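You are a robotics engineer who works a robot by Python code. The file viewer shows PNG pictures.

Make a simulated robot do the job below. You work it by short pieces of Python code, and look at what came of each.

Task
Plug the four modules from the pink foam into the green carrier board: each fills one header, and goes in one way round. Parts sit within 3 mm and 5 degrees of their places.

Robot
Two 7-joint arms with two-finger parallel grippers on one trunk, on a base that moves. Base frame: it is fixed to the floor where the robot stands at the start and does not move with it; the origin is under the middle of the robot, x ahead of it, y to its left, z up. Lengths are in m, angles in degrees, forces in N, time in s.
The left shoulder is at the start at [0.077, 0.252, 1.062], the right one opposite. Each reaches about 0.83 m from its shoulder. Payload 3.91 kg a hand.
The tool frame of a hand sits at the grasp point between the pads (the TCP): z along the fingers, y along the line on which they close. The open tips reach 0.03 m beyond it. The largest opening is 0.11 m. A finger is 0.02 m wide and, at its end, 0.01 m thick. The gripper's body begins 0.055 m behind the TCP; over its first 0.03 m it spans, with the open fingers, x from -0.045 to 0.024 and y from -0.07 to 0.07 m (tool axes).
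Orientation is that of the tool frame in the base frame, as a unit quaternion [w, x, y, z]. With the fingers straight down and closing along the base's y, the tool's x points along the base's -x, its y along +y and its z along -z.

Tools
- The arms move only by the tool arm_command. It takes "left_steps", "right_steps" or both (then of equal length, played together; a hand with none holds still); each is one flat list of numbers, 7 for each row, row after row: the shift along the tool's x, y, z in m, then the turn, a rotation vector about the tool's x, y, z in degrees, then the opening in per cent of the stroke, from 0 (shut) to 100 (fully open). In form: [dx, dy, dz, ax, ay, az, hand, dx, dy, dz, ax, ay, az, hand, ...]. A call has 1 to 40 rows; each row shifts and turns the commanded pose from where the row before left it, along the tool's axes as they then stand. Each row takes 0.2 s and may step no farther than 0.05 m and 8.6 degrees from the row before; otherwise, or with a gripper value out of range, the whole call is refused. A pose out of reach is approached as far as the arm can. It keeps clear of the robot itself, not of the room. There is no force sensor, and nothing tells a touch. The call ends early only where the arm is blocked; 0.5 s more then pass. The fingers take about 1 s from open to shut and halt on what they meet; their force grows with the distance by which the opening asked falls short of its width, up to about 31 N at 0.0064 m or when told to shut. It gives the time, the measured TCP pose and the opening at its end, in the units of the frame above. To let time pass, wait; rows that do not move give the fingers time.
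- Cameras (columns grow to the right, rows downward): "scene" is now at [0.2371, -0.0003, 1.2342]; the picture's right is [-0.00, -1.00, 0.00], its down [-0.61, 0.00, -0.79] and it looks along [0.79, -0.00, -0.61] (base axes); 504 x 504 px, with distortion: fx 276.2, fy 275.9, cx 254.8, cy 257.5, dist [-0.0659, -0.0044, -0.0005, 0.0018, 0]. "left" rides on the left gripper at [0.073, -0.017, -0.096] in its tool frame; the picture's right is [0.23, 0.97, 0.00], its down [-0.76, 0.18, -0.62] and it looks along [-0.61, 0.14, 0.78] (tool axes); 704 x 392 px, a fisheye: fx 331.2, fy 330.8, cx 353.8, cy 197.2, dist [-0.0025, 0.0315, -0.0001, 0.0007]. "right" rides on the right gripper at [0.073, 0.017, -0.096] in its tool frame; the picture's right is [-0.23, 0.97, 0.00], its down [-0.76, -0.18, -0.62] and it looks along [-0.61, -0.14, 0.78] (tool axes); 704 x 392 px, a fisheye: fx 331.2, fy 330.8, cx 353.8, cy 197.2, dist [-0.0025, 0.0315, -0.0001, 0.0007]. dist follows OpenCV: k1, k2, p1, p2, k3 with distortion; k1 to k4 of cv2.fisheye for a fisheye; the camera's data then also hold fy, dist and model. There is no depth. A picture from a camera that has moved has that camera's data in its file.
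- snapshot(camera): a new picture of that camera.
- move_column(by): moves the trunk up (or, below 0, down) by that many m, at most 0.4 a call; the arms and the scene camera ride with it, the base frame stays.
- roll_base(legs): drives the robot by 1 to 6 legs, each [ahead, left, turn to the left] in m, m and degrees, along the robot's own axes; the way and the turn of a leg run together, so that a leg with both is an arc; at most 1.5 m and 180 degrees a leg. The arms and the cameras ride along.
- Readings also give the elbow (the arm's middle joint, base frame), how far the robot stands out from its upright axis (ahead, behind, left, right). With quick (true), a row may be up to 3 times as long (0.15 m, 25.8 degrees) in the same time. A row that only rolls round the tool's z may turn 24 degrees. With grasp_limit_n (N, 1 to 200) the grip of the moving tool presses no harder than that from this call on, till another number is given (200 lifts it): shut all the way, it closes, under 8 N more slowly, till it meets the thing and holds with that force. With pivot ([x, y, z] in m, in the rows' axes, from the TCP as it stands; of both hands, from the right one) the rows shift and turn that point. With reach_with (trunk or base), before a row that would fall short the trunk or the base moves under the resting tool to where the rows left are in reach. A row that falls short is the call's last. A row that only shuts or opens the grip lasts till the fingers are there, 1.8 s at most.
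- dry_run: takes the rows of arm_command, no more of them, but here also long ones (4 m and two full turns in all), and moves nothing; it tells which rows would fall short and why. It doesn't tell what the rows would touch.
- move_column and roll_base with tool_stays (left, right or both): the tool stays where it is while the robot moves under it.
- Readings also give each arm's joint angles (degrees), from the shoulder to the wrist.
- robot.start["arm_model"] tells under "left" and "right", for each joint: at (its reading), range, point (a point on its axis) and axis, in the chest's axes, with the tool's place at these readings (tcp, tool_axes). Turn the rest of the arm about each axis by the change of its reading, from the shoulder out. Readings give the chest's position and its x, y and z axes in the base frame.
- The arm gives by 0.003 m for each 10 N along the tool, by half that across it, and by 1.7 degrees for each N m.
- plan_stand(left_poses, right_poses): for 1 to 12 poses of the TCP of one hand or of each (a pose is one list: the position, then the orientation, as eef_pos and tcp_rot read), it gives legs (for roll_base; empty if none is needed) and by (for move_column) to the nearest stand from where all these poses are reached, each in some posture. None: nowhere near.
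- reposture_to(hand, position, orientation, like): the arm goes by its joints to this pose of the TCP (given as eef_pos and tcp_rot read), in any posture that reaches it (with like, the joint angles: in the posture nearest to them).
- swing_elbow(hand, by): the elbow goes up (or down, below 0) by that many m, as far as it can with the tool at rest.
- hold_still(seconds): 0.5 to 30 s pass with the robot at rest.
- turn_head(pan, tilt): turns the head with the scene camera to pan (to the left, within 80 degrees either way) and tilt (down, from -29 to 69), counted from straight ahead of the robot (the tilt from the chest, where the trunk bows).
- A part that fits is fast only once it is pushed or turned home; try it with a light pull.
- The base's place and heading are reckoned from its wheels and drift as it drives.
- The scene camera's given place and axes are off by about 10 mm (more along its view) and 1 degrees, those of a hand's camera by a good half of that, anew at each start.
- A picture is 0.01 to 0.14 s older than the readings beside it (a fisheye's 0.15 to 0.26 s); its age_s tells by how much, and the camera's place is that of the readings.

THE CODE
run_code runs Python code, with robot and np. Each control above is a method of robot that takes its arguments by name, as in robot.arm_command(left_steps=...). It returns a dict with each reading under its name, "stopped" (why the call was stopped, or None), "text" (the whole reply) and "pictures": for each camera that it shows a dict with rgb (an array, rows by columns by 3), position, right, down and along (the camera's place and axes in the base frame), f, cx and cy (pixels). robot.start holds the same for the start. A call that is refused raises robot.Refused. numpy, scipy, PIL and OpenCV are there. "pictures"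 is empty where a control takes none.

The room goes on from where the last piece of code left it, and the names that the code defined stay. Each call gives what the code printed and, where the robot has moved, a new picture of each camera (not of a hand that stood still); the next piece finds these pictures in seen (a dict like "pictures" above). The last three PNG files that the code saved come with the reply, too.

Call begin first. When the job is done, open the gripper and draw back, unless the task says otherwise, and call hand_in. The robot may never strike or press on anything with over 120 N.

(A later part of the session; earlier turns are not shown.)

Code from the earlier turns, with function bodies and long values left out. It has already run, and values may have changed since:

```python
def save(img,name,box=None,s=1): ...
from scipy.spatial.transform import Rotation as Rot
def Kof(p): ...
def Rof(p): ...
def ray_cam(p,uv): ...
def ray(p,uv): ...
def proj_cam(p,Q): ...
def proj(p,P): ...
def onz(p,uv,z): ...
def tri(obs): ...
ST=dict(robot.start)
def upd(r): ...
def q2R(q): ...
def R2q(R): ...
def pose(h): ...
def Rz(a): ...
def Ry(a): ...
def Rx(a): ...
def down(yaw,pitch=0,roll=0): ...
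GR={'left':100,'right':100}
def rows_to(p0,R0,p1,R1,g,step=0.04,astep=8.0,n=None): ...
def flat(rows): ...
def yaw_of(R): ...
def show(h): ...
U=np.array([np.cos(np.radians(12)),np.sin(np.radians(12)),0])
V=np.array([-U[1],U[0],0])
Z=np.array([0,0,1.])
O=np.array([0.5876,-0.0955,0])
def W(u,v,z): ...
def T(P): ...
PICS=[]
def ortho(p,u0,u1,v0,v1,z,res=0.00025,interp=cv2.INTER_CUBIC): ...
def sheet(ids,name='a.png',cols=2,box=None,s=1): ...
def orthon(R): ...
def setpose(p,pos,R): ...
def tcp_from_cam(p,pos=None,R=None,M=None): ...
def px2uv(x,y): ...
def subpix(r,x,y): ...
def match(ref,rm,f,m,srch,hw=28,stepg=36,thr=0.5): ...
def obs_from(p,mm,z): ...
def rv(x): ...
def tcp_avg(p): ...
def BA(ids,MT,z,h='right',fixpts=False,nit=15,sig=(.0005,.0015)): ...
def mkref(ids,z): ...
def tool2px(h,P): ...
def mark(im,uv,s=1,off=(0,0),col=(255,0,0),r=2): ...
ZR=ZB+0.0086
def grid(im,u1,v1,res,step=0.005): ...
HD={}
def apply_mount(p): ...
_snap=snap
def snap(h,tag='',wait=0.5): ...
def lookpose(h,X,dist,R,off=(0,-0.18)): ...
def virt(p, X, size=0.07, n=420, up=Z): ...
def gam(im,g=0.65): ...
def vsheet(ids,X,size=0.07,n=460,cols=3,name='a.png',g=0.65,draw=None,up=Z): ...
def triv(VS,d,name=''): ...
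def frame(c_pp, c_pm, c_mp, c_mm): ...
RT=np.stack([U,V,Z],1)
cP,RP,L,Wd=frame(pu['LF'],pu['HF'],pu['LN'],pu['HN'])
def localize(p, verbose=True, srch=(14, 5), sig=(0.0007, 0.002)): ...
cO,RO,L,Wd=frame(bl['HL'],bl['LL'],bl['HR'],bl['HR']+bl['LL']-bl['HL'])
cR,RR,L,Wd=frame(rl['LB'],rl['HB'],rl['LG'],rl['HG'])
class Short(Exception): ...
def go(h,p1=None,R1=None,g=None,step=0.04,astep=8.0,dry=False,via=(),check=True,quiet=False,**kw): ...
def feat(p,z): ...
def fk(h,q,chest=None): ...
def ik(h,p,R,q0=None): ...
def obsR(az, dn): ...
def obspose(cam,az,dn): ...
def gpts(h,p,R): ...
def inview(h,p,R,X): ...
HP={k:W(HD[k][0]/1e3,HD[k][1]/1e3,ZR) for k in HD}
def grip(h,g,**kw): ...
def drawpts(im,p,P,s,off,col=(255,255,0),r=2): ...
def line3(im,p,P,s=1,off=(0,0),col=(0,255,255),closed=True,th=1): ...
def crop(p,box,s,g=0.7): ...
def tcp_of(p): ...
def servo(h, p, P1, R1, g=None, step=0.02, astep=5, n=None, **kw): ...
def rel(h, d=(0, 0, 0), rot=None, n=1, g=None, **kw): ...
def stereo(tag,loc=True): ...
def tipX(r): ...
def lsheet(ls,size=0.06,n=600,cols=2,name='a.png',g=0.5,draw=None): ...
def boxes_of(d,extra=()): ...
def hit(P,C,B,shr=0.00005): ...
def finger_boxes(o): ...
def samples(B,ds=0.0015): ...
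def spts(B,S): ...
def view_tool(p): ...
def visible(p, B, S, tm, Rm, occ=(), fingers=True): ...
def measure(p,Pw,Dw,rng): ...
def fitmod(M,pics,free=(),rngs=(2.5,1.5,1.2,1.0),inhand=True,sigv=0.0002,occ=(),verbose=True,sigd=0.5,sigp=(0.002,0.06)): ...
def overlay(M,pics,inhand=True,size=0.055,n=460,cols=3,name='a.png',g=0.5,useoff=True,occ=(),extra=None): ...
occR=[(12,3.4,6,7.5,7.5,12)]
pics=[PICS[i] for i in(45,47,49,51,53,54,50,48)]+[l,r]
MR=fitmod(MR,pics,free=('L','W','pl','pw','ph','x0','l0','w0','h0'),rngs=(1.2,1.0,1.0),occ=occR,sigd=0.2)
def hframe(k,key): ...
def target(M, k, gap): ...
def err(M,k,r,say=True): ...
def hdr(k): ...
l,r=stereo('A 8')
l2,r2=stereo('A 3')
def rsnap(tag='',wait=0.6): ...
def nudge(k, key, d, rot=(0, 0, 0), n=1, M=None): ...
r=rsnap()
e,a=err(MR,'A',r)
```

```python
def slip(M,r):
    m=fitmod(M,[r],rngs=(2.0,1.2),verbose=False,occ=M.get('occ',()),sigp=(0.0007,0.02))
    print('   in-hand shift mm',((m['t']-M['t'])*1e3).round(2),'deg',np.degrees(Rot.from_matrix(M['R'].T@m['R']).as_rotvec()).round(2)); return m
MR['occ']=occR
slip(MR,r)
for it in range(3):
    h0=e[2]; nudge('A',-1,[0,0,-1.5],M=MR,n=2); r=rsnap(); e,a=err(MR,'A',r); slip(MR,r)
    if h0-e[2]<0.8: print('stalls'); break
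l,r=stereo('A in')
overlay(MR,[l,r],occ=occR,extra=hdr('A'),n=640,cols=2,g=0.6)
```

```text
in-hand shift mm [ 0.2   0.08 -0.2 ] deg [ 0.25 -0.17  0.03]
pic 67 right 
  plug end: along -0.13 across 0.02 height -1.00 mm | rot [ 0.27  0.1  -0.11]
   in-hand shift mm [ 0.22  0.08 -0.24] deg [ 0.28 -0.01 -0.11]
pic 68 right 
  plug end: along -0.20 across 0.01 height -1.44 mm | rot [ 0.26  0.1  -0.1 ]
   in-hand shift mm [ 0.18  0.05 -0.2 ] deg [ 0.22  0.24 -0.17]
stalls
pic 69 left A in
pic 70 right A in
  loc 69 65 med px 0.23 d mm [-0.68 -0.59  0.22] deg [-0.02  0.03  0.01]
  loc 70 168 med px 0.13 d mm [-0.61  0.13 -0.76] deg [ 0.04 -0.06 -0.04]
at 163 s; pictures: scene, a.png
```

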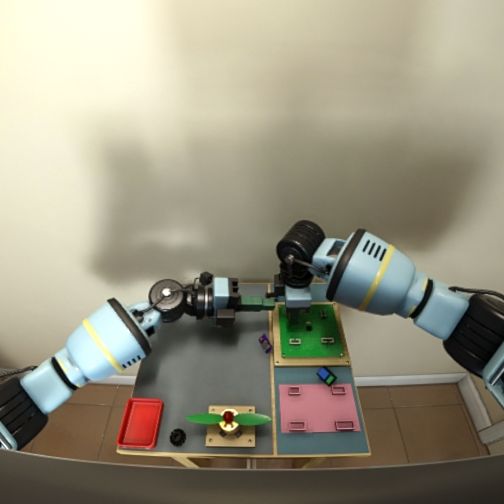

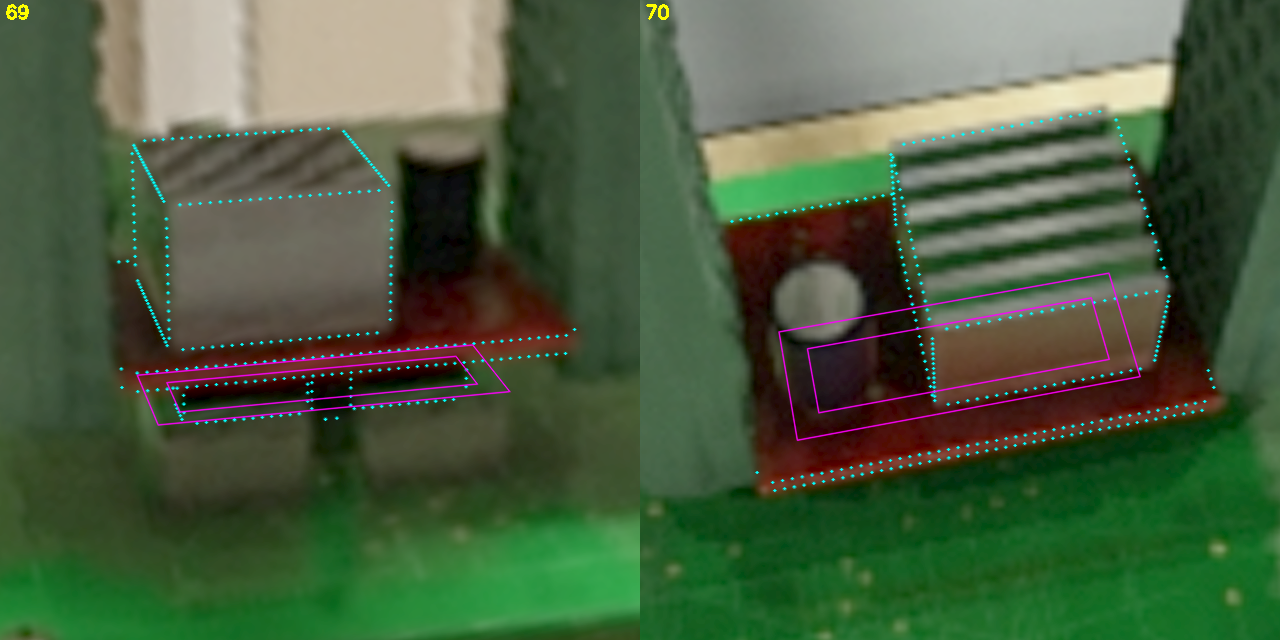

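```python
lag=1.0
for it in range(4):
    h0=e[2]; nudge('A',-1,[0,0,-1.2],M=MR,n=2); r=rsnap(); e,a=err(MR,'A',r); m=slip(MR,r)
    lag+=1.2-(h0-e[2]); print('lag mm %.2f'%lag, ST['chest position'])
    if lag>4.5 or e[2]<-7.6 or np.linalg.norm(m['t']-MR['t'])>0.001: break
```

```text
pic 71 right 
  plug end: along -0.21 across 0.00 height -1.78 mm | rot [ 0.27  0.15 -0.11]
   in-hand shift mm [ 0.17  0.05 -0.16] deg [ 0.22  0.1  -0.14]
lag mm 1.86 [0.3236, 0.0667, 1.2189]
pic 72 right 
  plug end: along -0.21 across 0.01 height -1.85 mm | rot [ 0.28  0.15 -0.1 ]
   in-hand shift mm [ 0.16  0.06 -0.17] deg [0.17 0.   0.  ]
lag mm 2.99 [0.3236, 0.0667, 1.2189]
pic 73 right 
  plug end: along -0.20 across -0.01 height -2.20 mm | rot [ 0.3   0.18 -0.1 ]
   in-hand shift mm [ 0.19  0.05 -0.23] deg [ 0.18  0.17 -0.08]
lag mm 3.84 [0.3234, 0.0667, 1.2189]
pic 74 right 
  plug end: along -0.21 across -0.03 height -2.98 mm | rot [ 0.32  0.15 -0.09]
   in-hand shift mm [ 0.14  0.05 -0.11] deg [ 0.24 -0.1  -0.08]
lag mm 4.26 [0.3234, 0.0667, 1.2189]
at 168 s; pictures: scene
```

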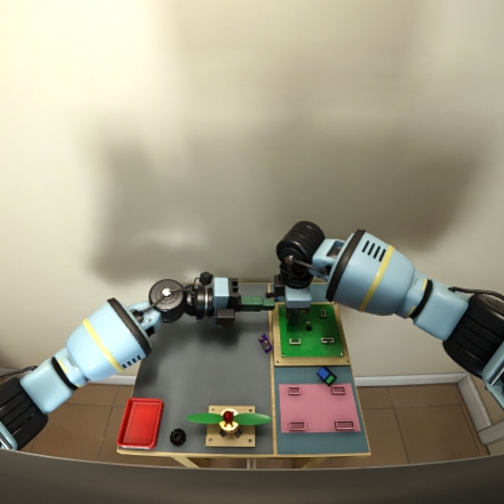

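```python
for it in range(8):
    h0=e[2]; nudge('A',-1,[0,0,-1.2],M=MR,n=2); r=rsnap(); e,a=err(MR,'A',r); m=slip(MR,r)
    lag+=1.2-(h0-e[2]); print('lag mm %.2f'%lag)
    if lag>7.5 or e[2]<-8.6 or np.linalg.norm(m['t']-MR['t'])>0.001: break
l,r=stereo('A in')
overlay(MR,[l,r],occ=occR,extra=hdr('A'),n=640,cols=2,g=0.6)
```

```text
pic 75 right 
  plug end: along -0.24 across -0.03 height -3.72 mm | rot [ 0.44 -0.29 -0.13]
   in-hand shift mm [ 0.14  0.04 -0.12] deg [ 0.22 -0.03 -0.  ]
lag mm 4.72
pic 76 right 
  plug end: along -0.21 across -0.03 height -3.84 mm | rot [ 0.43 -0.12 -0.13]
   in-hand shift mm [ 0.18  0.03 -0.2 ] deg [ 0.22  0.3  -0.2 ]
lag mm 5.80
pic 77 right 
  plug end: along -0.22 across -0.01 height -3.87 mm | rot [ 0.3  -0.23 -0.09]
   in-hand shift mm [ 0.13  0.03 -0.1 ] deg [ 0.19  0.07 -0.11]
lag mm 6.98
pic 78 right 
  plug end: along -0.20 across -0.01 height -4.23 mm | rot [ 0.28 -0.06 -0.11]
   in-hand shift mm [ 0.17  0.05 -0.21] deg [ 0.15  0.24 -0.14]
lag mm 7.81
pic 79 left A in
pic 80 right A in
  loc 79 63 med px 0.27 d mm [ 0.1  -0.24  0.65] deg [-0.12 -0.01  0.12]
  loc 80 162 med px 0.13 d mm [ 0.07  0.73 -0.55] deg [ 0.04 -0.1  -0.04]
at 173 s; pictures: scene, a.png
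```

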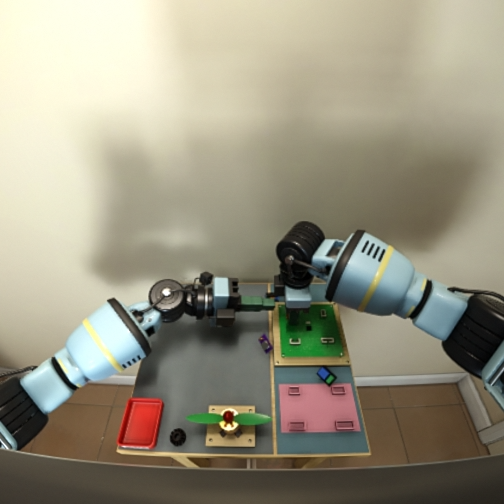

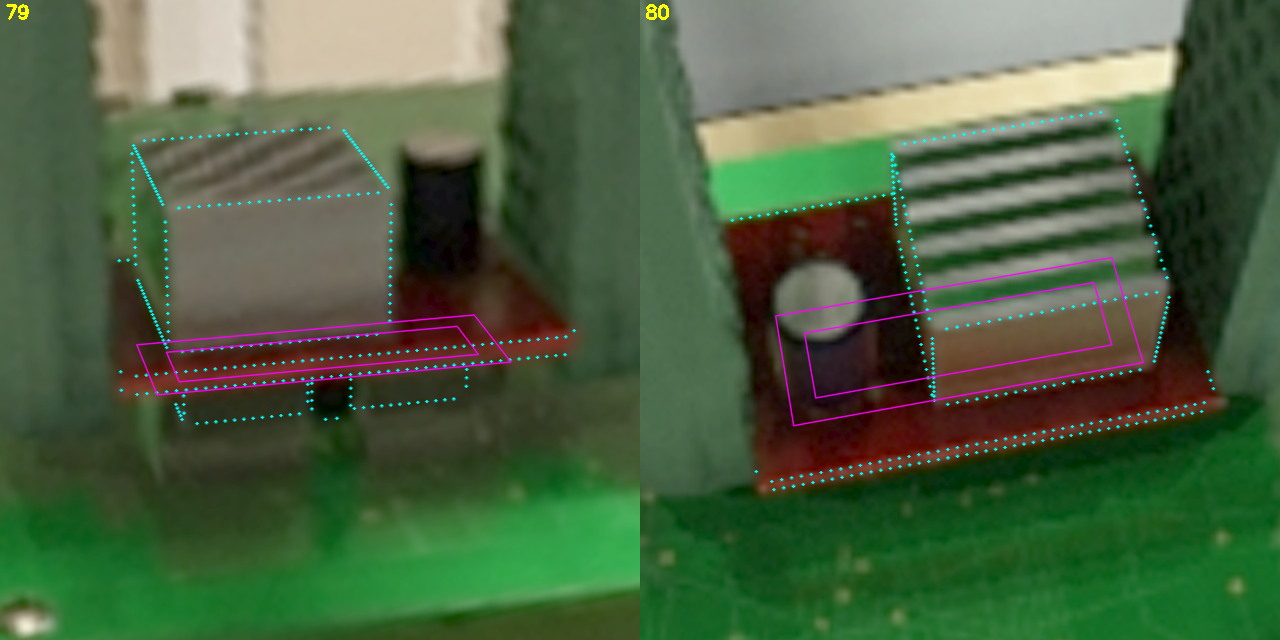

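```python
for it in range(6):
    h0=e[2]; rr=nudge('A',-1,[0,0,-1.2],M=MR,n=2); r=rsnap(); e,a=err(MR,'A',r); m=slip(MR,r)
    lag+=1.2-(h0-e[2]); print('lag mm %.2f'%lag,ST['chest position'],ST['right_joint angles'])
    if lag>11.5 or e[2]<-7.8 or np.linalg.norm(m['t']-MR['t'])>0.001 or rr.get('stopped'): break
print(rr['text'])
l,r=stereo('A in')
overlay(MR,[l,r],occ=occR,extra=hdr('A'),n=640,cols=2,g=0.6)
```

```text
pic 81 right 
  plug end: along -0.13 across 0.03 height -7.41 mm | rot [ 0.27 -0.13 -0.1 ]
   in-hand shift mm [ 0.17  0.05 -0.22] deg [ 0.1   0.08 -0.02]
lag mm 5.83 [0.3243, 0.0648, 1.2189] [76.4, 16.8, -71.7, 78.8, -120.4, 92.4, 146.6]
pic 82 right 
  plug end: along -0.13 across 0.04 height -7.84 mm | rot [ 0.27 -0.05 -0.11]
   in-hand shift mm [ 0.21  0.07 -0.23] deg [ 0.17  0.09 -0.06]
lag mm 6.61 [0.3241, 0.0647, 1.2189] [76.3, 16.8, -71.7, 78.7, -120.4, 92.3, 146.5]
time: 174.8
left_eef_pos: [0.7847, 0.1571, 0.904]
left_tcp_rot: [0.621, 0.768, 0.123, 0.1]
left_opening: 0.0003
left_joint angles: [52.9, 26.0, -54.5, 85.0, -64.4, 40.9, 12.4]
left_elbow: [0.4594, 0.4789, 0.9707]
right_eef_pos: [0.822, 0.088, 0.8556]
right_tcp_rot: [0.006, 0.777, -0.63, -0.001]
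right_opening: 0.0369
right_joint angles: [76.3, 16.8, -71.7, 78.7, -120.4, 92.3, 146.5]
right_elbow: [0.6864, -0.1852, 1.0508]
right joints allow a turn about the tool's z of: [50.0, -320.0]
trunk travel left (down, up): [-0.469, 0.046]
robot x, y, heading: [0.3059, 0.0619, 12.0]
stands out: [0.575, 0.28, 0.457, 0.397]
chest position: [0.3241, 0.0647, 1.2189]
chest axes: [[0.934, 0.1946, -0.2997], [-0.2039, 0.979, 0.0], [0.2934, 0.0611, 0.954]]
head pan, tilt: [0.0, 45.0]
pic 83 left A in
pic 84 right A in
  loc 83 60 med px 0.28 d mm [ 0.01 -0.2   0.77] deg [-0.1  -0.05  0.12]
  loc 84 152 med px 0.13 d mm [-0.38  0.72 -0.16] deg [ 0.03 -0.09 -0.03]
at 176 s; pictures: scene, right, a.png
```

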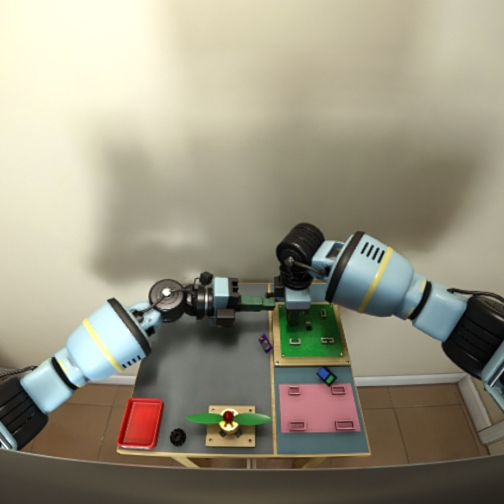

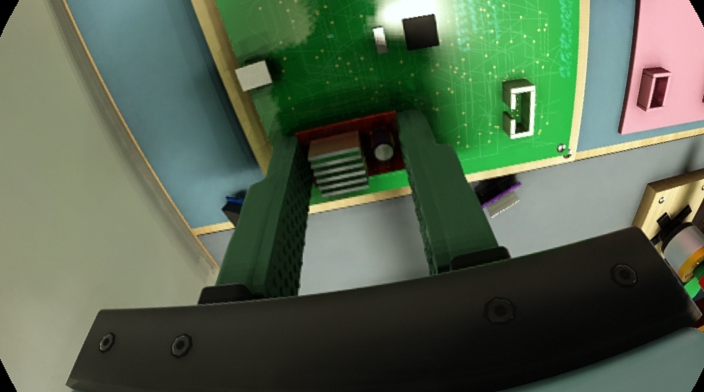

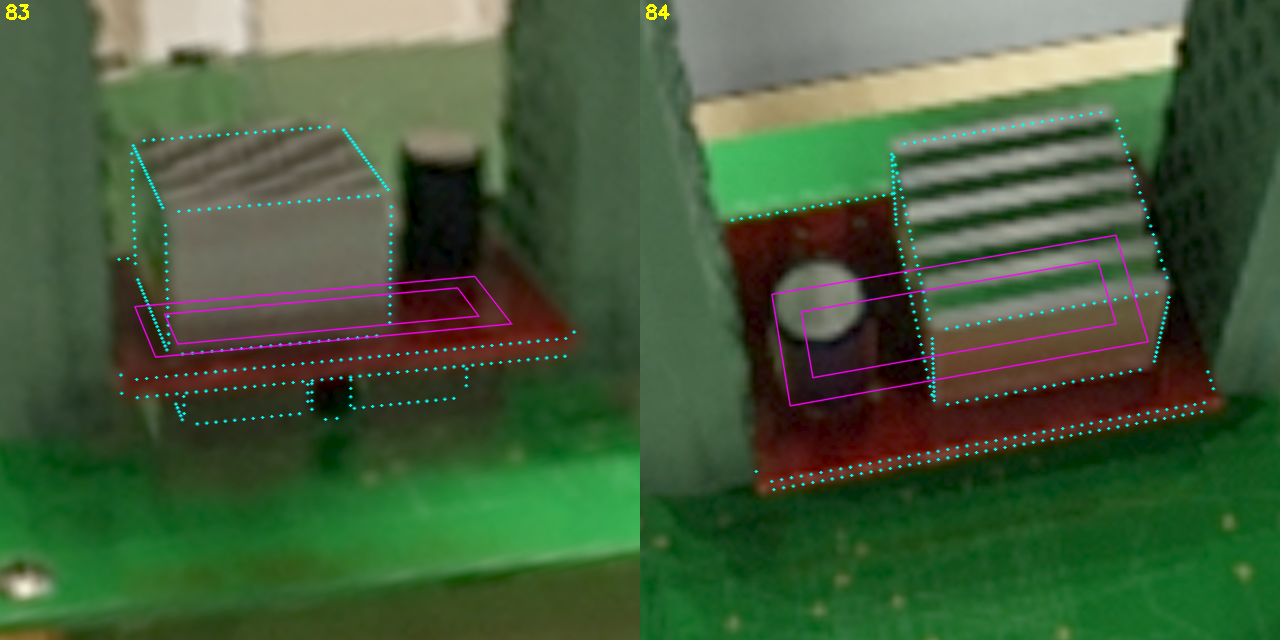

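```python
for it in range(2):
    h0=e[2]; rr=nudge('A',-1,[0,0,-1.2],M=MR,n=2); r=rsnap(); e,a=err(MR,'A',r)
    lag+=1.2-(h0-e[2]); print('lag mm %.2f'%lag)
for dz in (lag-3,2,1,1):
    h0=e[2]; rr=nudge('A',-1,[0,0,dz],M=MR,n=3); r=rsnap(); e,a=err(MR,'A',r); m=slip(MR,r)
    lag+=-dz-(h0-e[2]); print('lag mm %.2f'%lag)
    if e[2]>-7.3: break
```

```text
pic 85 right 
  plug end: along -0.15 across 0.03 height -7.92 mm | rot [ 0.25 -0.08 -0.09]
lag mm 7.72
pic 86 right 
  plug end: along -0.15 across 0.04 height -7.92 mm | rot [ 0.22 -0.03 -0.1 ]
lag mm 8.93
pic 87 right 
  plug end: along -0.15 across 0.06 height -7.90 mm | rot [ 0.29 -0.05 -0.09]
   in-hand shift mm [ 0.18  0.05 -0.21] deg [0.04 0.1  0.11]
lag mm 3.02
pic 88 right 
  plug end: along -0.14 across 0.06 height -7.90 mm | rot [ 0.29 -0.09 -0.09]
   in-hand shift mm [ 0.18  0.05 -0.21] deg [ 0.13  0.09 -0.04]
lag mm 1.01
pic 89 right 
  plug end: along -0.14 across 0.05 height -7.90 mm | rot [ 0.26 -0.16 -0.09]
   in-hand shift mm [ 0.08  0.02 -0.08] deg [ 0.08  0.21 -0.17]
lag mm 0.02
pic 90 right 
  plug end: along -0.14 across 0.05 height -7.88 mm | rot [ 0.28 -0.22 -0.1 ]
   in-hand shift mm [ 0.15  0.04 -0.17] deg [ 0.11  0.18 -0.15]
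lag mm -0.97
at 184 s; pictures: scene
```

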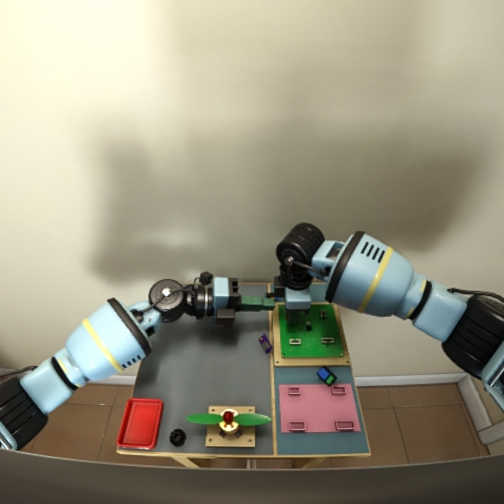

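```python
for dz in (1.0,-3.0):
    h0=e[2]; rr=nudge('A',-1,[0,0,dz],M=MR,n=3); r=rsnap(); e,a=err(MR,'A',r)
    lag+=-dz-(h0-e[2]); print('lag mm %.2f'%lag)
t,R=tcp_of(r); FIN={'red':dict(MR,t=t+R@MR['t'],R=R@MR['R'],off={})}
grip('right',46)
rel('right',0.02*Z,n=3); rel('right',0.03*Z,n=2)
l,r=stereo('A done')
m=fitmod(FIN['red'],[l,r],inhand=False,occ=occR,rngs=(1.5,1.0)); print(T(m['t']),T(FIN['red']['t']))
overlay(FIN['red'],[l,r],inhand=False,occ=occR,n=640,cols=2,g=0.6)
```

```text
pic 91 right 
  plug end: along -0.14 across 0.05 height -7.86 mm | rot [ 0.28 -0.21 -0.1 ]
lag mm -1.95
pic 92 right 
  plug end: along -0.14 across 0.04 height -7.91 mm | rot [ 0.27 -0.23 -0.09]
lag mm 1.01
right opening 0.051
right t 188.1 uvz [269.2 130.8 873.9] yaw 101.9 open 0.051
right t 188.9 uvz [267.8 130.4 905. ] yaw 101.9 open 0.051
pic 93 left A done
pic 94 right A done
  loc 93 113 med px 0.20 d mm [-0.13 -0.46  0.63] deg [-0.04  0.01  0.03]
  loc 94 153 med px 0.11 d mm [-0.17  0.36 -0.42] deg [ 0.14 -0.07 -0.04]
n [146, 131] med px 0.27 dt [-0.08 -0.33 -0.01] sd [0.15 0.2  0.2 ] drot [-0.31  0.8   0.23] sd [0.33 0.22 0.22]
{}
{93: [0.02, -0.01, -0.07], 94: [-0.02, 0.01, 0.07]}
[0.2677 0.1307 0.8327] [0.2678 0.131  0.8327]
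at 189 s; pictures: scene, right, a.png
```

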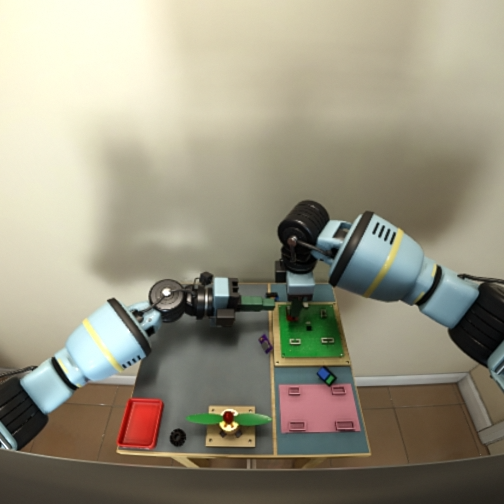

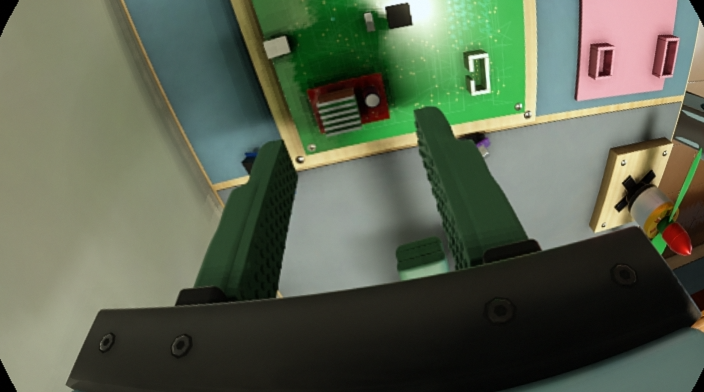

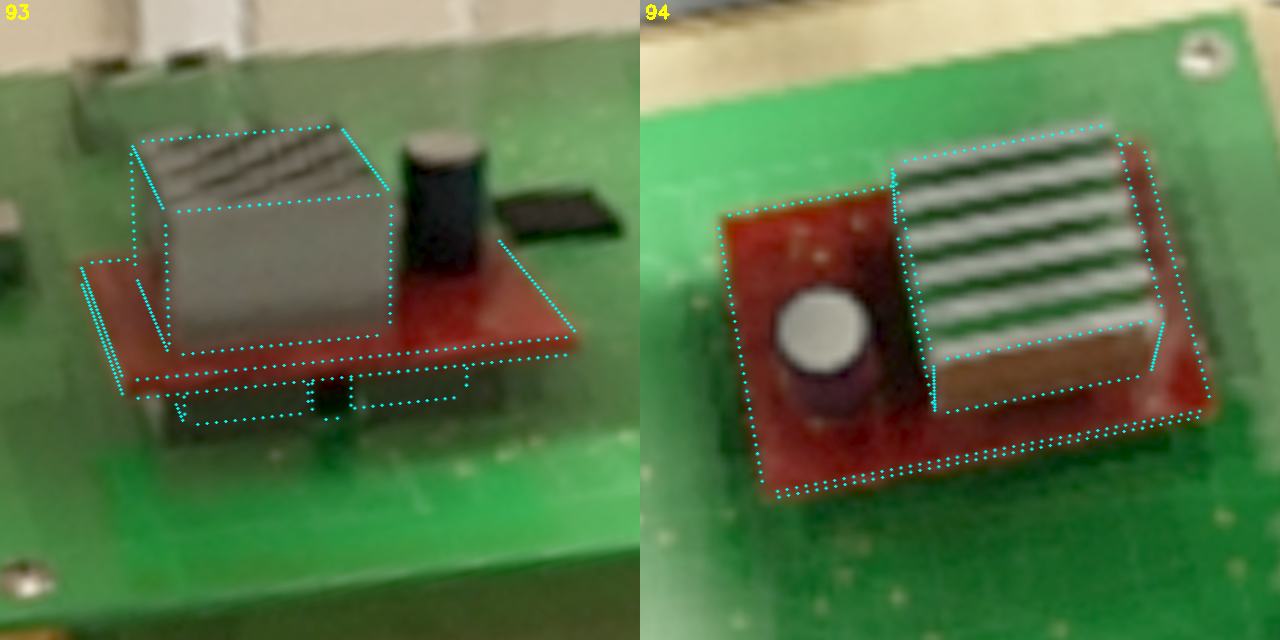

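```python
def fitw(M,ids,free,occ=(),rngs=(2.5,1.5,1.2,1.0),**kw):
    ps=[PICS[i] for i in ids]
    for p in ps: p['open']=dict(p['open'])
    m=fitmod(M,ps,free=free,inhand=False,occ=occ,rngs=rngs,**kw)
    print('uvz',(T(m['t'])*1e3).round(1),'tilt %.1f'%np.degrees(np.arccos(m['R'][2,2]))); print(RT.T@m['R']); return m
PL=dict(t=1.6,px=0,py=0,pw=5.5,ph=7.9,key=0)
MP=dict(t=cP,R=RP,d=dict(PL,L=40,W=22,pl=12.8,x0=-5.8,y0=0,l0=18,w0=16,h0=8.2)); occP=[(13.3,0,5,6,6,10)]
MP=fitw(MP,[12,13,14,15,16,8,6],('L','W','x0','l0','w0','h0'),occP)
overlay(MP,[PICS[i] for i in(12,13,14,15,16,8)],inhand=False,occ=occP,name='a.png',size=0.06)
MO=dict(t=cO,R=RO,d=dict(PL,L=34.3,W=29,pl=16.8,x0=0,y0=-2.5,l0=30,w0=21.5,h0=6.8)); occO=[(0,11,0.7,13,4,1.5)]
MO=fitw(MO,[17,18,19,20,2,34,5],('L','W','y0','l0','w0','h0'),occO,sigd=1)
overlay(MO,[PICS[i] for i in(17,18,19,20,2,34)],inhand=False,occ=occO,name='b.png',size=0.06)
ML=dict(t=cR,R=RR,d=dict(PL,L=37.6,W=25,pl=20.8,x0=3.9,y0=0,l0=18.6,w0=15,h0=15.4,x1=-12.5,y1=0,l1=7.5,w1=16,h1=10))
ML=fitw(ML,[21,22,23,24,26,27,30,31,32],('L','W','x0','l0','w0','h0','x1','l1','w1','h1'),sigd=1)
overlay(ML,[PICS[i] for i in(21,23,24,30,31,27)],inhand=False,name='c.png',size=0.06)
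```

```text
n [147, 170, 157, 147, 153, 157, 156] med px 0.23 dt [-0.17  0.58  0.98] sd [0.1  0.09 0.27] drot [-1.6   1.15 -0.49] sd [0.26 0.17 0.15]
{'L': 39.89, 'W': 22.01, 'x0': -5.91, 'l0': 18.13, 'w0': 15.98, 'h0': 7.14}
{12: [0.06, -0.13, 0.03], 13: [0.08, 0.04, -0.02], 14: [0.04, 0.05, 0.01], 15: [-0.03, -0.04, 0.02], 16: [-0.14, 0.06, 0.01], 8: [0.01, 0.09, -0.12], 6: [-0.08, 0.14, -0.29]}
uvz [202.7 194.5 809.5] tilt 43.5
[[ 0.8973 -0.3166 -0.3076]
 [ 0.4414  0.6521  0.6164]
 [ 0.0055 -0.6889  0.7248]]
n [152, 166, 149, 136, 176, 140, 157] med px 0.24 dt [0.09 0.27 0.85] sd [0.18 0.11 0.29] drot [ 2.69 -0.97 -0.01] sd [0.21 0.15 0.15]
{'L': 33.96, 'W': 29.68, 'y0': -2.29, 'l0': 29.6, 'w0': 21.1, 'h0': 6.45}
{17: [0.1, -0.21, 0.01], 18: [-0.02, 0.18, 0.07], 19: [-0.01, 0.16, -0.06], 20: [-0.09, -0.15, 0.04], 2: [-0.02, 0.07, -0.09], 34: [0.1, 0.03, -0.2], 5: [0.14, 0.08, -0.17]}
uvz [333.8 174.1 810.8] tilt 31.1
[[-0.1081 -0.8508  0.5143]
 [ 0.9941 -0.0936  0.0542]
 [ 0.0021  0.5172  0.8559]]
n [213, 187, 208, 227, 203, 212, 218, 190, 192] med px 0.24 dt [-0.05  0.28  0.4 ] sd [0.07 0.08 0.18] drot [-2.92 -0.55 -0.89] sd [0.16 0.14 0.1 ]
{'L': 37.55, 'W': 25.34, 'x0': 3.88, 'l0': 19.0, 'w0': 15.56, 'h0': 14.83, 'x1': -12.56, 'l1': 8.15, 'w1': 15.86, 'h1': 9.87}
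{21: [-0.14, 0.01, 0.14], 22: [0.14, 0.03, -0.14], 23: [0.07, -0.12, 0.03], 24: [-0.08, 0.01, -0.03], 26: [-0.05, 0.04, -0.02], 27: [-0.04, -0.01, -0.08], 30: [0.18, 0.05, 0.07], 31: [-0.09, 0.02, 0.03], 32: [0.02, -0.02, 0.0]}
uvz [127.9  67.8 811. ] tilt 31.2
[[ 0.7996 -0.5672 -0.1974]
 [ 0.5835  0.6559  0.4789]
 [-0.1422 -0.4981  0.8554]]
at 189 s; pictures: a.png, b.png, c.png
```

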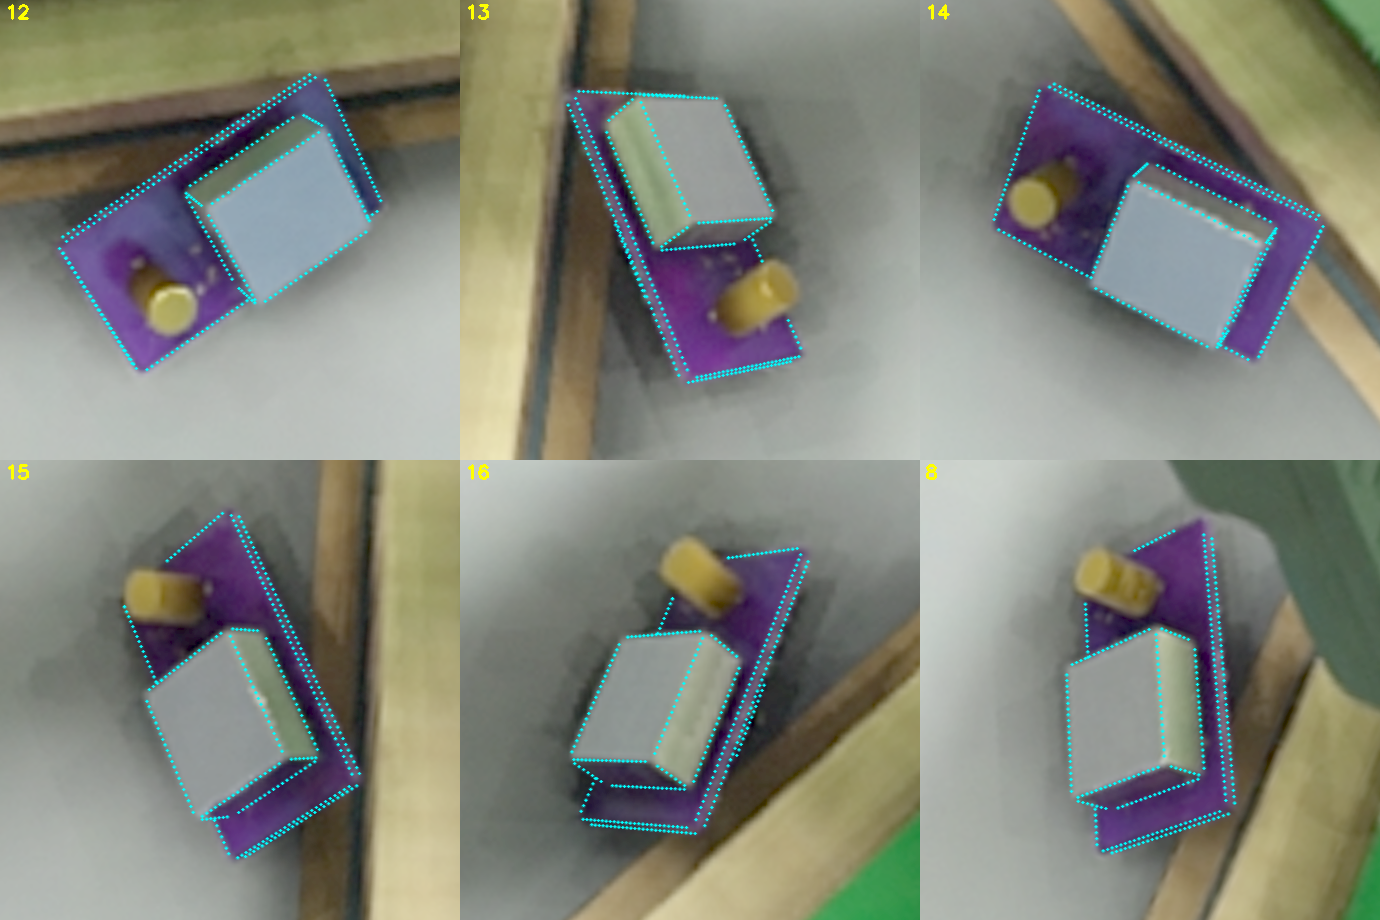

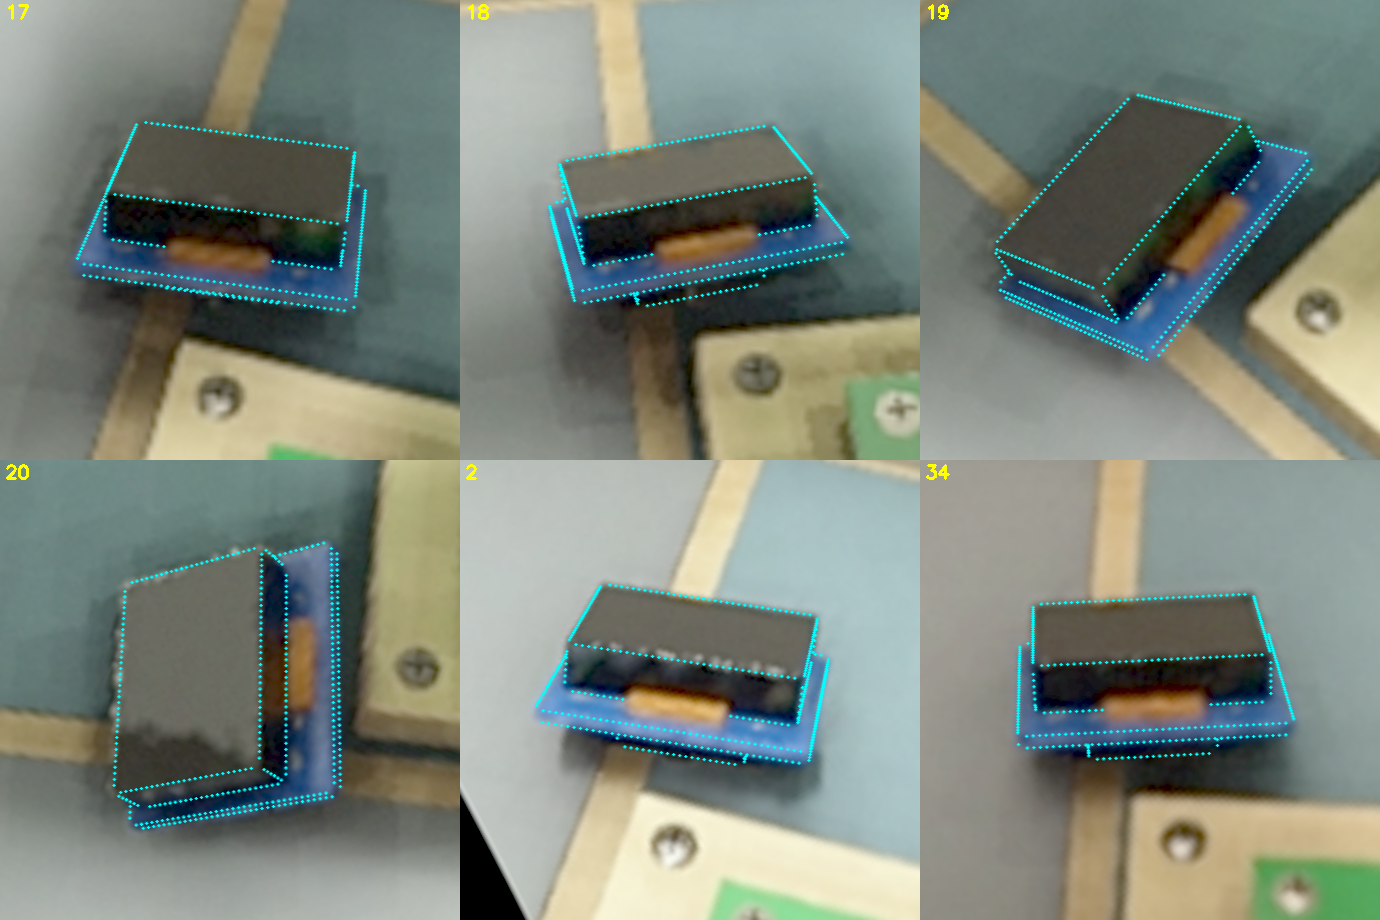

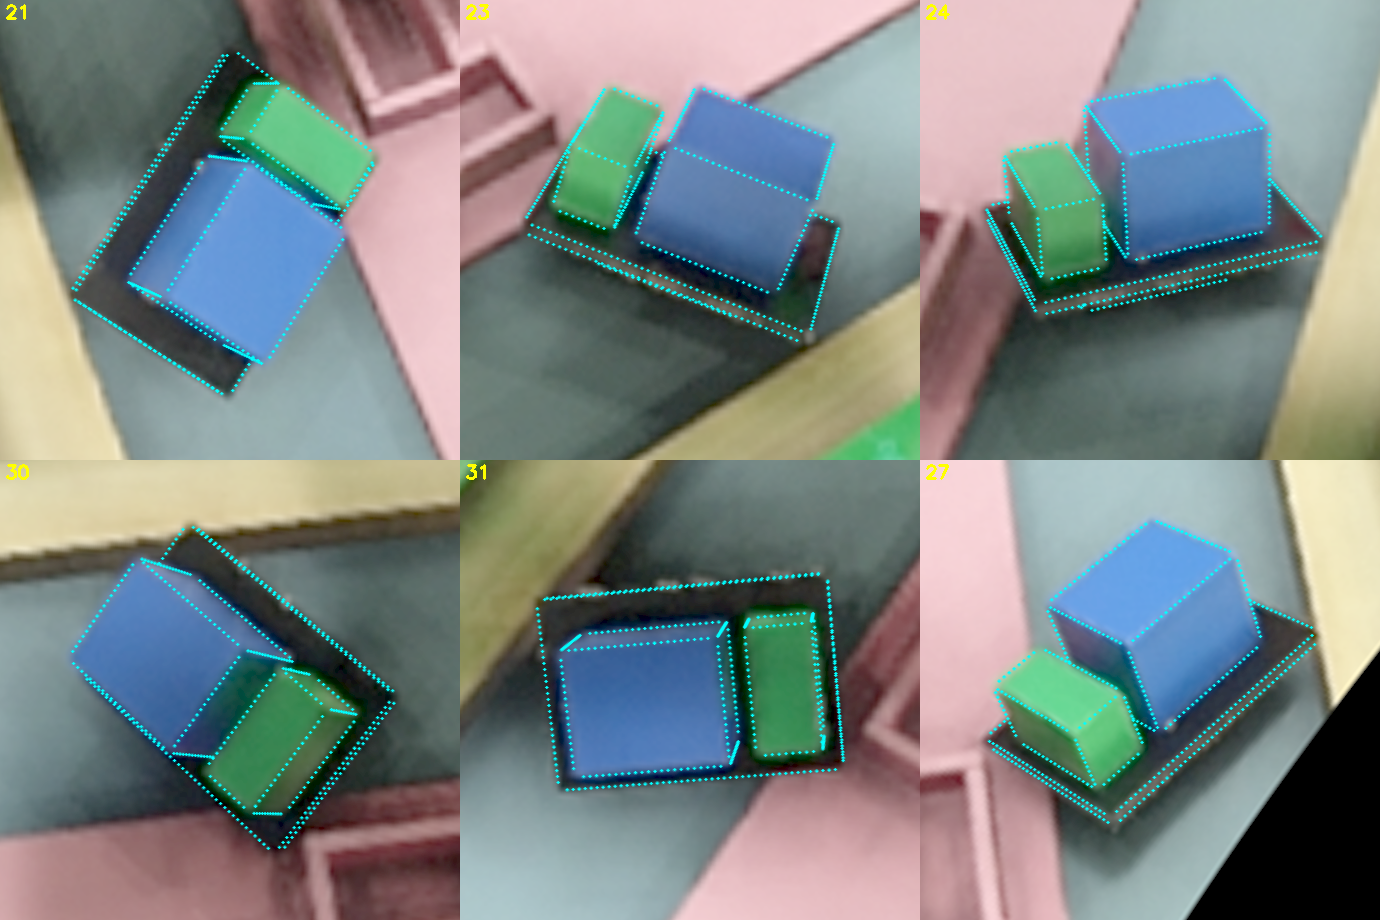

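```python
ims=[crop(PICS[32],(560,80,704,280),4),crop(PICS[37],(560,100,704,300),4),crop(PICS[94],(560,110,704,310),4)]
save(np.hstack(ims),'a.png')
```

```text
at 189 s; pictures: a.png
```

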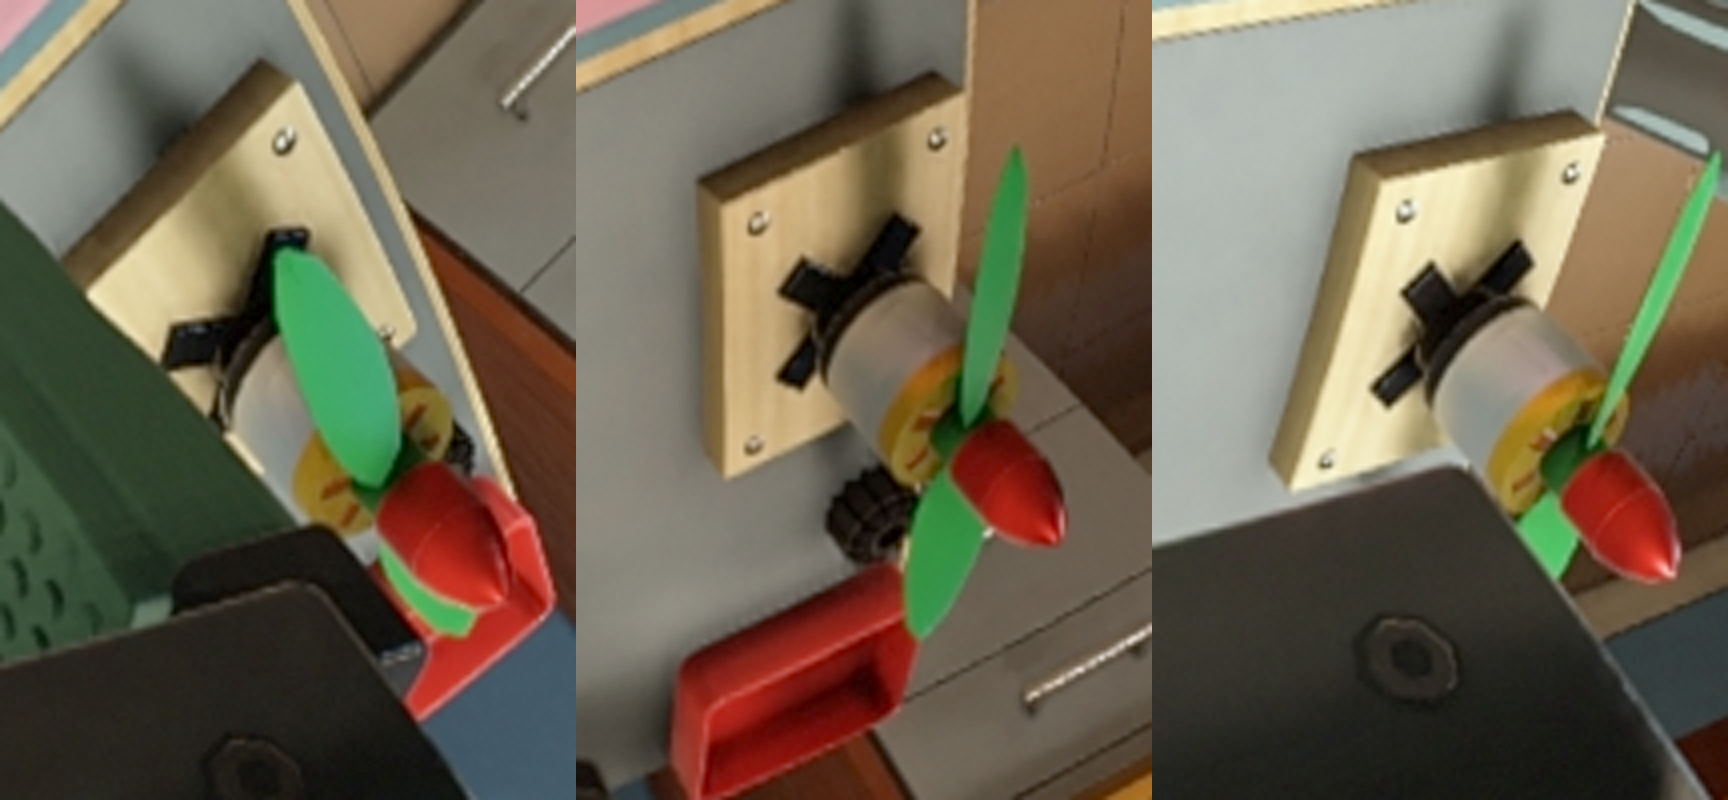

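```python
def c2p(x,y,off,s=4): return ((x+.5)/s-.5+off[0],(y+.5)/s-.5+off[1])
tipR=tri([(PICS[32],c2p(284,250,(560,80))),(PICS[37],c2p(441,147,(560,100))),(PICS[94],c2p(564,153,(560,110)))]); print(T(tipR[0]),tipR[1])
spin=tri([(PICS[32],c2p(502,605,(560,80))),(PICS[37],c2p(484,544,(560,100))),(PICS[94],c2p(522,578,(560,110)))]); print(T(spin[0]),spin[1])
tipL=tri([(PICS[32],c2p(462,636,(560,80))),(PICS[37],c2p(344,640,(560,100)))]); print(T(tipL[0]),tipL[1])
def boxpts(u0,u1,v0,v1,z,st=0.002):
    uu,vv=np.meshgrid(np.linspace(u0,u1,int((u1-u0)/st)+2),np.linspace(v0,v1,int((v1-v0)/st)+2)); return O+uu.reshape(-1,1)*U+vv.reshape(-1,1)*V+z*Z
a=T(tipR[0]); s_=T(spin[0])
ENV={'prop':np.vstack([boxpts(s_[0]-.012,s_[0]+.012,a[1],2*s_[1]-a[1],a[2]+.004,.004),boxpts(s_[0]-.009,s_[0]+.009,s_[1]-.009,s_[1]+.009,s_[2],.004),boxpts(s_[0]-.02,s_[0]+.02,s_[1]-.02,s_[1]+.02,.85,.005)]),
 'wood':boxpts(.150,.3125,.009,.174,.8115),'board':boxpts(.167,.300,.026,.159,.8226),'foam':boxpts(.022,.113,.018,.168,.804),
 'pockets':np.vstack([boxpts(.0905,.1055,.035,.0615,.8115),boxpts(.0905,.1055,.128,.151,.8115),boxpts(.025,.04,.124,.155,.8115)]),
 'red':boxpts(.248,.287,.118,.144,.846),'hB':boxpts(.26,.279,.049,.060,ZR),'hC':boxpts(.192,.203,.118,.141,ZR),'hD':boxpts(.1935,.205,.0435,.0705,ZR),'tray':boxpts(.01,.125,.40,.47,.83,.01)}
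def gboxes(h,o):
    sg=1 if h=='right' else -1; o=o/2+0.001
    return [((-.0105,o*s if s>0 else -o-.0095,-.002),(.0105,o+.0095 if s>0 else -o,.028)) for s in(-1,1)]+[((-.012,o if s>0 else -o-.016,-.055),(.012,o+.016 if s>0 else -o,0)) for s in(-1,1)]+[((-.045,-.07,-.125),(.024,.07,-.055)),((.05,sg*.017-.028,-.145),(.11,sg*.017+.028,-.08))]
def seg_d(P,a,b):
    t=np.clip((P-a)@(b-a)/((b-a)@(b-a)),0,1); return np.linalg.norm(P-a-t[:,None]*(b-a),axis=1)
def clear(h,p,R,o,q0=None,say=True,skip=()):
    q,e=ik(h,p,R,q0); J=fk(h,q)[2]; out={}
    GB=gboxes(h,o); caps=[(p-0.15*R[:,2],J[5],0.055),(J[5],J[3],0.068),(J[3],J[1],0.06)]
    for k,P in ENV.items():
        if k in skip: continue
        Q=(P-p)@R; ds=[np.linalg.norm(np.maximum(np.maximum(np.array(lo)-Q,Q-np.array(hi)),0),axis=1).min() for lo,hi in GB]+[seg_d(P,a,b).min()-r for a,b,r in caps]
        if min(ds)<0.03: out[k]=(round(min(ds)*1e3,1),int(np.argmin(ds)))
    C=np.array([[(lo,hi)[i][0],(lo,hi)[j][1],(lo,hi)[k][2]] for lo,hi in GB for i in(0,1) for j in(0,1) for k in(0,1)])@R.T+p
    zmin=(C[:,2].min()-0.801)*1e3; umax=max(T(C)[:,0].max(),T(J[5])[0]+0.06,T(J[3])[0]+0.07)
    if say: print(h,'ik %.1f'%e,q.round(0),'table %.1f'%zmin,'umax %.3f'%umax,{k:(float(a),b) for k,(a,b) in out.items()})
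    return q,e
def grasp(M,sy=1,lean=0,pt=(0,0,0)):
    # fingers close along module x (tool y = sy * module x); lean: tool tilted toward module +y by deg; pt: tip centre in module mm
    Rm=M['R']@Rx(-lean); z=-Rm[:,2]; y=sy*Rm[:,0]; R=np.stack([np.cross(y,z),y,z],1)
    return M['t']+M['R']@np.array(pt)/1e3-0.028*z,R
QR=[80,30,-70,100,-110,95,0]; QL=[80,10,-70,90,-100,90,0]
def q0for(h,R):
    y=yaw_of(R); q=list(QR if h=='right' else QL)
    if h=='right': y=(y-75)%360-360+75; q[6]=-110-(y-12)
    else: y=(y+62)%360-62; q[6]=-100+(y-12)
    return np.clip(q,-170,170)
for name,M,cands in (('relay',ML,[(0,(-1.6,0,4)),(-10,(-1.6,0,4))]),('purple',MP,[(0,(0,-3,-3)),(-15,(0,-2,-3)),(-25,(0,-2,-3))]),('oled',MO,[(31,(0,3,-3)),(20,(0,3,-3))])):
    for lean,pt in cands:
        for sy in(1,-1):
            P,R=grasp(M,sy,lean,pt); print(name,'lean',lean,'sy',sy,'yaw %.0f'%yaw_of(R),'tilt %.0f'%np.degrees(np.arccos(-R[2,2])))
            for h in('right','left'): clear(h,P,R,(0.030 if name=='relay' else M['d']['L']/1e3)+0.005,q0for(h,R))
```

```text
[0.0319 0.1874 0.8617] [array([-0.3, -0.2]), array([-0., -0.]), array([0.1, 0.3])]
[0.0336 0.2621 0.8947] [array([0.2, 0.3]), array([ 0.1, -0. ]), array([-0.2, -0.3])]
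[0.0342 0.3388 0.863 ] [array([-0.1, -0.1]), array([0.1, 0.1])]
relay lean 0 sy 1 yaw -37 tilt 31
right ik 0.0 [  75.   21.  -94.  110. -136.  115.  -39.] table 4.5 umax 0.191 {'prop': (0.0, 5), 'wood': (0.9, 1), 'board': (14.0, 1), 'foam': (8.1, 0), 'pockets': (1.5, 0)}
left ik 0.0 [  65.    8.  -83.   99. -143.   67. -143.] table 4.5 umax 0.191 {'prop': (0.0, 5), 'wood': (0.9, 1), 'board': (14.0, 1), 'foam': (8.1, 0), 'pockets': (1.5, 0)}
relay lean 0 sy -1 yaw 143 tilt 31
right ik 0.0 [  75.   21.  -94.  110. -136.  115.  141.] table 4.5 umax 0.179 {'wood': (0.9, 0), 'board': (14.0, 0), 'foam': (8.1, 1), 'pockets': (1.5, 1)}
left ik 0.0 [  65.    8.  -83.   99. -143.   67.   37.] table 4.5 umax 0.203 {'wood': (0.9, 0), 'board': (14.0, 0), 'foam': (8.1, 1), 'pockets': (1.5, 1)}
relay lean -10 sy 1 yaw -39 tilt 22
right ik 0.0 [  74.   26.  -89.  111. -130.  109.  -43.] table 6.1 umax 0.200 {'prop': (12.4, 5), 'wood': (0.4, 1), 'board': (13.4, 1), 'foam': (9.7, 0), 'pockets': (3.2, 0)}
left ik 0.0 [  70.    3.  -85.   93. -132.   73. -145.] table 6.1 umax 0.200 {'prop': (12.4, 5), 'wood': (0.4, 1), 'board': (13.4, 1), 'foam': (9.7, 0), 'pockets': (3.2, 0)}
relay lean -10 sy -1 yaw 141 tilt 22
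right ik 0.0 [  74.   26.  -89.  111. -130.  109.  137.] table 6.1 umax 0.189 {'wood': (0.4, 0), 'board': (13.4, 0), 'foam': (9.7, 1), 'pockets': (3.2, 1)}
left ik 0.0 [  70.    3.  -85.   93. -132.   73.   35.] table 6.1 umax 0.217 {'wood': (0.4, 0), 'board': (13.4, 0), 'foam': (9.7, 1), 'pockets': (3.2, 1)}
purple lean 0 sy 1 yaw -52 tilt 44
right ik 0.0 [  80.   -8. -101.   71. -137.  112.  -33.] table 1.0 umax 0.256 {'wood': (0.3, 0), 'board': (12.0, 0)}
left ik 0.0 [  60.   30.  -76.  104. -137.   45. -172.] table 1.0 umax 0.256 {'wood': (0.3, 0), 'board': (12.0, 0)}
purple lean 0 sy -1 yaw 128 tilt 44
right ik 0.0 [  80.   -8. -101.   71. -137.  112.  147.] table 1.0 umax 0.249 {'wood': (0.3, 1), 'board': (12.0, 1)}
left ik 0.0 [  57.   29.  -71.  104. -137.   47.    5.] table 1.0 umax 0.249 {'wood': (0.3, 1), 'board': (12.0, 1)}
purple lean -15 sy 1 yaw -52 tilt 29
right ik 0.0 [  80.    0.  -94.   80. -133.  105.  -35.] table 2.5 umax 0.267 {'wood': (0.0, 0), 'board': (12.6, 0)}
left ik 0.0 [  67.   24.  -77.  101. -132.   63. -170.] table 2.5 umax 0.267 {'wood': (0.0, 0), 'board': (12.6, 0)}
purple lean -15 sy -1 yaw 128 tilt 29
right ik 0.0 [  80.    0.  -94.   80. -133.  105.  145.] table 2.5 umax 0.258 {'wood': (0.0, 1), 'board': (12.6, 1)}
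left ik 0.0 [  67.   24.  -77.  101. -132.   63.   10.] table 2.5 umax 0.264 {'wood': (0.0, 1), 'board': (12.6, 1)}
purple lean -25 sy 1 yaw -52 tilt 19
right ik 0.0 [  79.    5.  -89.   84. -130.  100.  -38.] table 4.2 umax 0.274 {'wood': (0.0, 0), 'board': (11.6, 0)}
left ik 0.0 [  72.   19.  -80.   96. -127.   72. -169.] table 4.2 umax 0.274 {'wood': (0.0, 0), 'board': (11.6, 0)}
purple lean -25 sy -1 yaw 128 tilt 19
right ik 0.0 [  79.    5.  -89.   84. -130.  100.  142.] table 4.2 umax 0.265 {'wood': (0.0, 1), 'board': (11.6, 1)}
left ik 0.0 [  72.   19.  -80.   96. -127.   72.   11.] table 4.2 umax 0.275 {'wood': (0.0, 1), 'board': (11.6, 1)}
oled lean 31 sy 1 yaw 18 tilt 0
right ik 0.0 [  83.    3.  -77.   50. -116.   83. -140.] table 8.7 umax 0.390 {'wood': (9.0, 0), 'board': (21.5, 0)}
left ik 0.0 [  86.  -14.  -82.   28. -111.   78. -131.] table 8.7 umax 0.390 {'wood': (9.0, 0), 'board': (21.5, 0)}
oled lean 31 sy -1 yaw -162 tilt 0
right ik 0.0 [  83.    3.  -77.   50. -116.   83.   40.] table 8.7 umax 0.444 {'wood': (9.0, 1), 'board': (21.5, 1)}
left ik 0.0 [  86.  -14.  -82.   28. -111.   78.   49.] table 8.7 umax 0.441 {'wood': (9.0, 1), 'board': (21.5, 1)}
oled lean 20 sy 1 yaw 18 tilt 11
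right ik 1.0 [  88.  -15.  -73.   11. -111.   85. -161.] table 6.7 umax 0.430 {'wood': (9.2, 0), 'board': (23.3, 0)}
left ik 18.1 [  88.  -20.  -76.   11. -107.   80. -143.] table 6.7 umax 0.411 {'wood': (9.2, 0), 'board': (23.3, 0)}
oled lean 20 sy -1 yaw -162 tilt 11
right ik 1.0 [  88.  -15.  -73.   11. -111.   85.   19.] table 6.7 umax 0.475 {'wood': (9.2, 1), 'board': (23.3, 1)}
left ik 18.0 [  88.  -20.  -76.   11. -107.   80.   37.] table 6.7 umax 0.471 {'wood': (9.2, 1), 'board': (23.3, 1)}
at 189 s; pictures: none, as the robot has not moved
```

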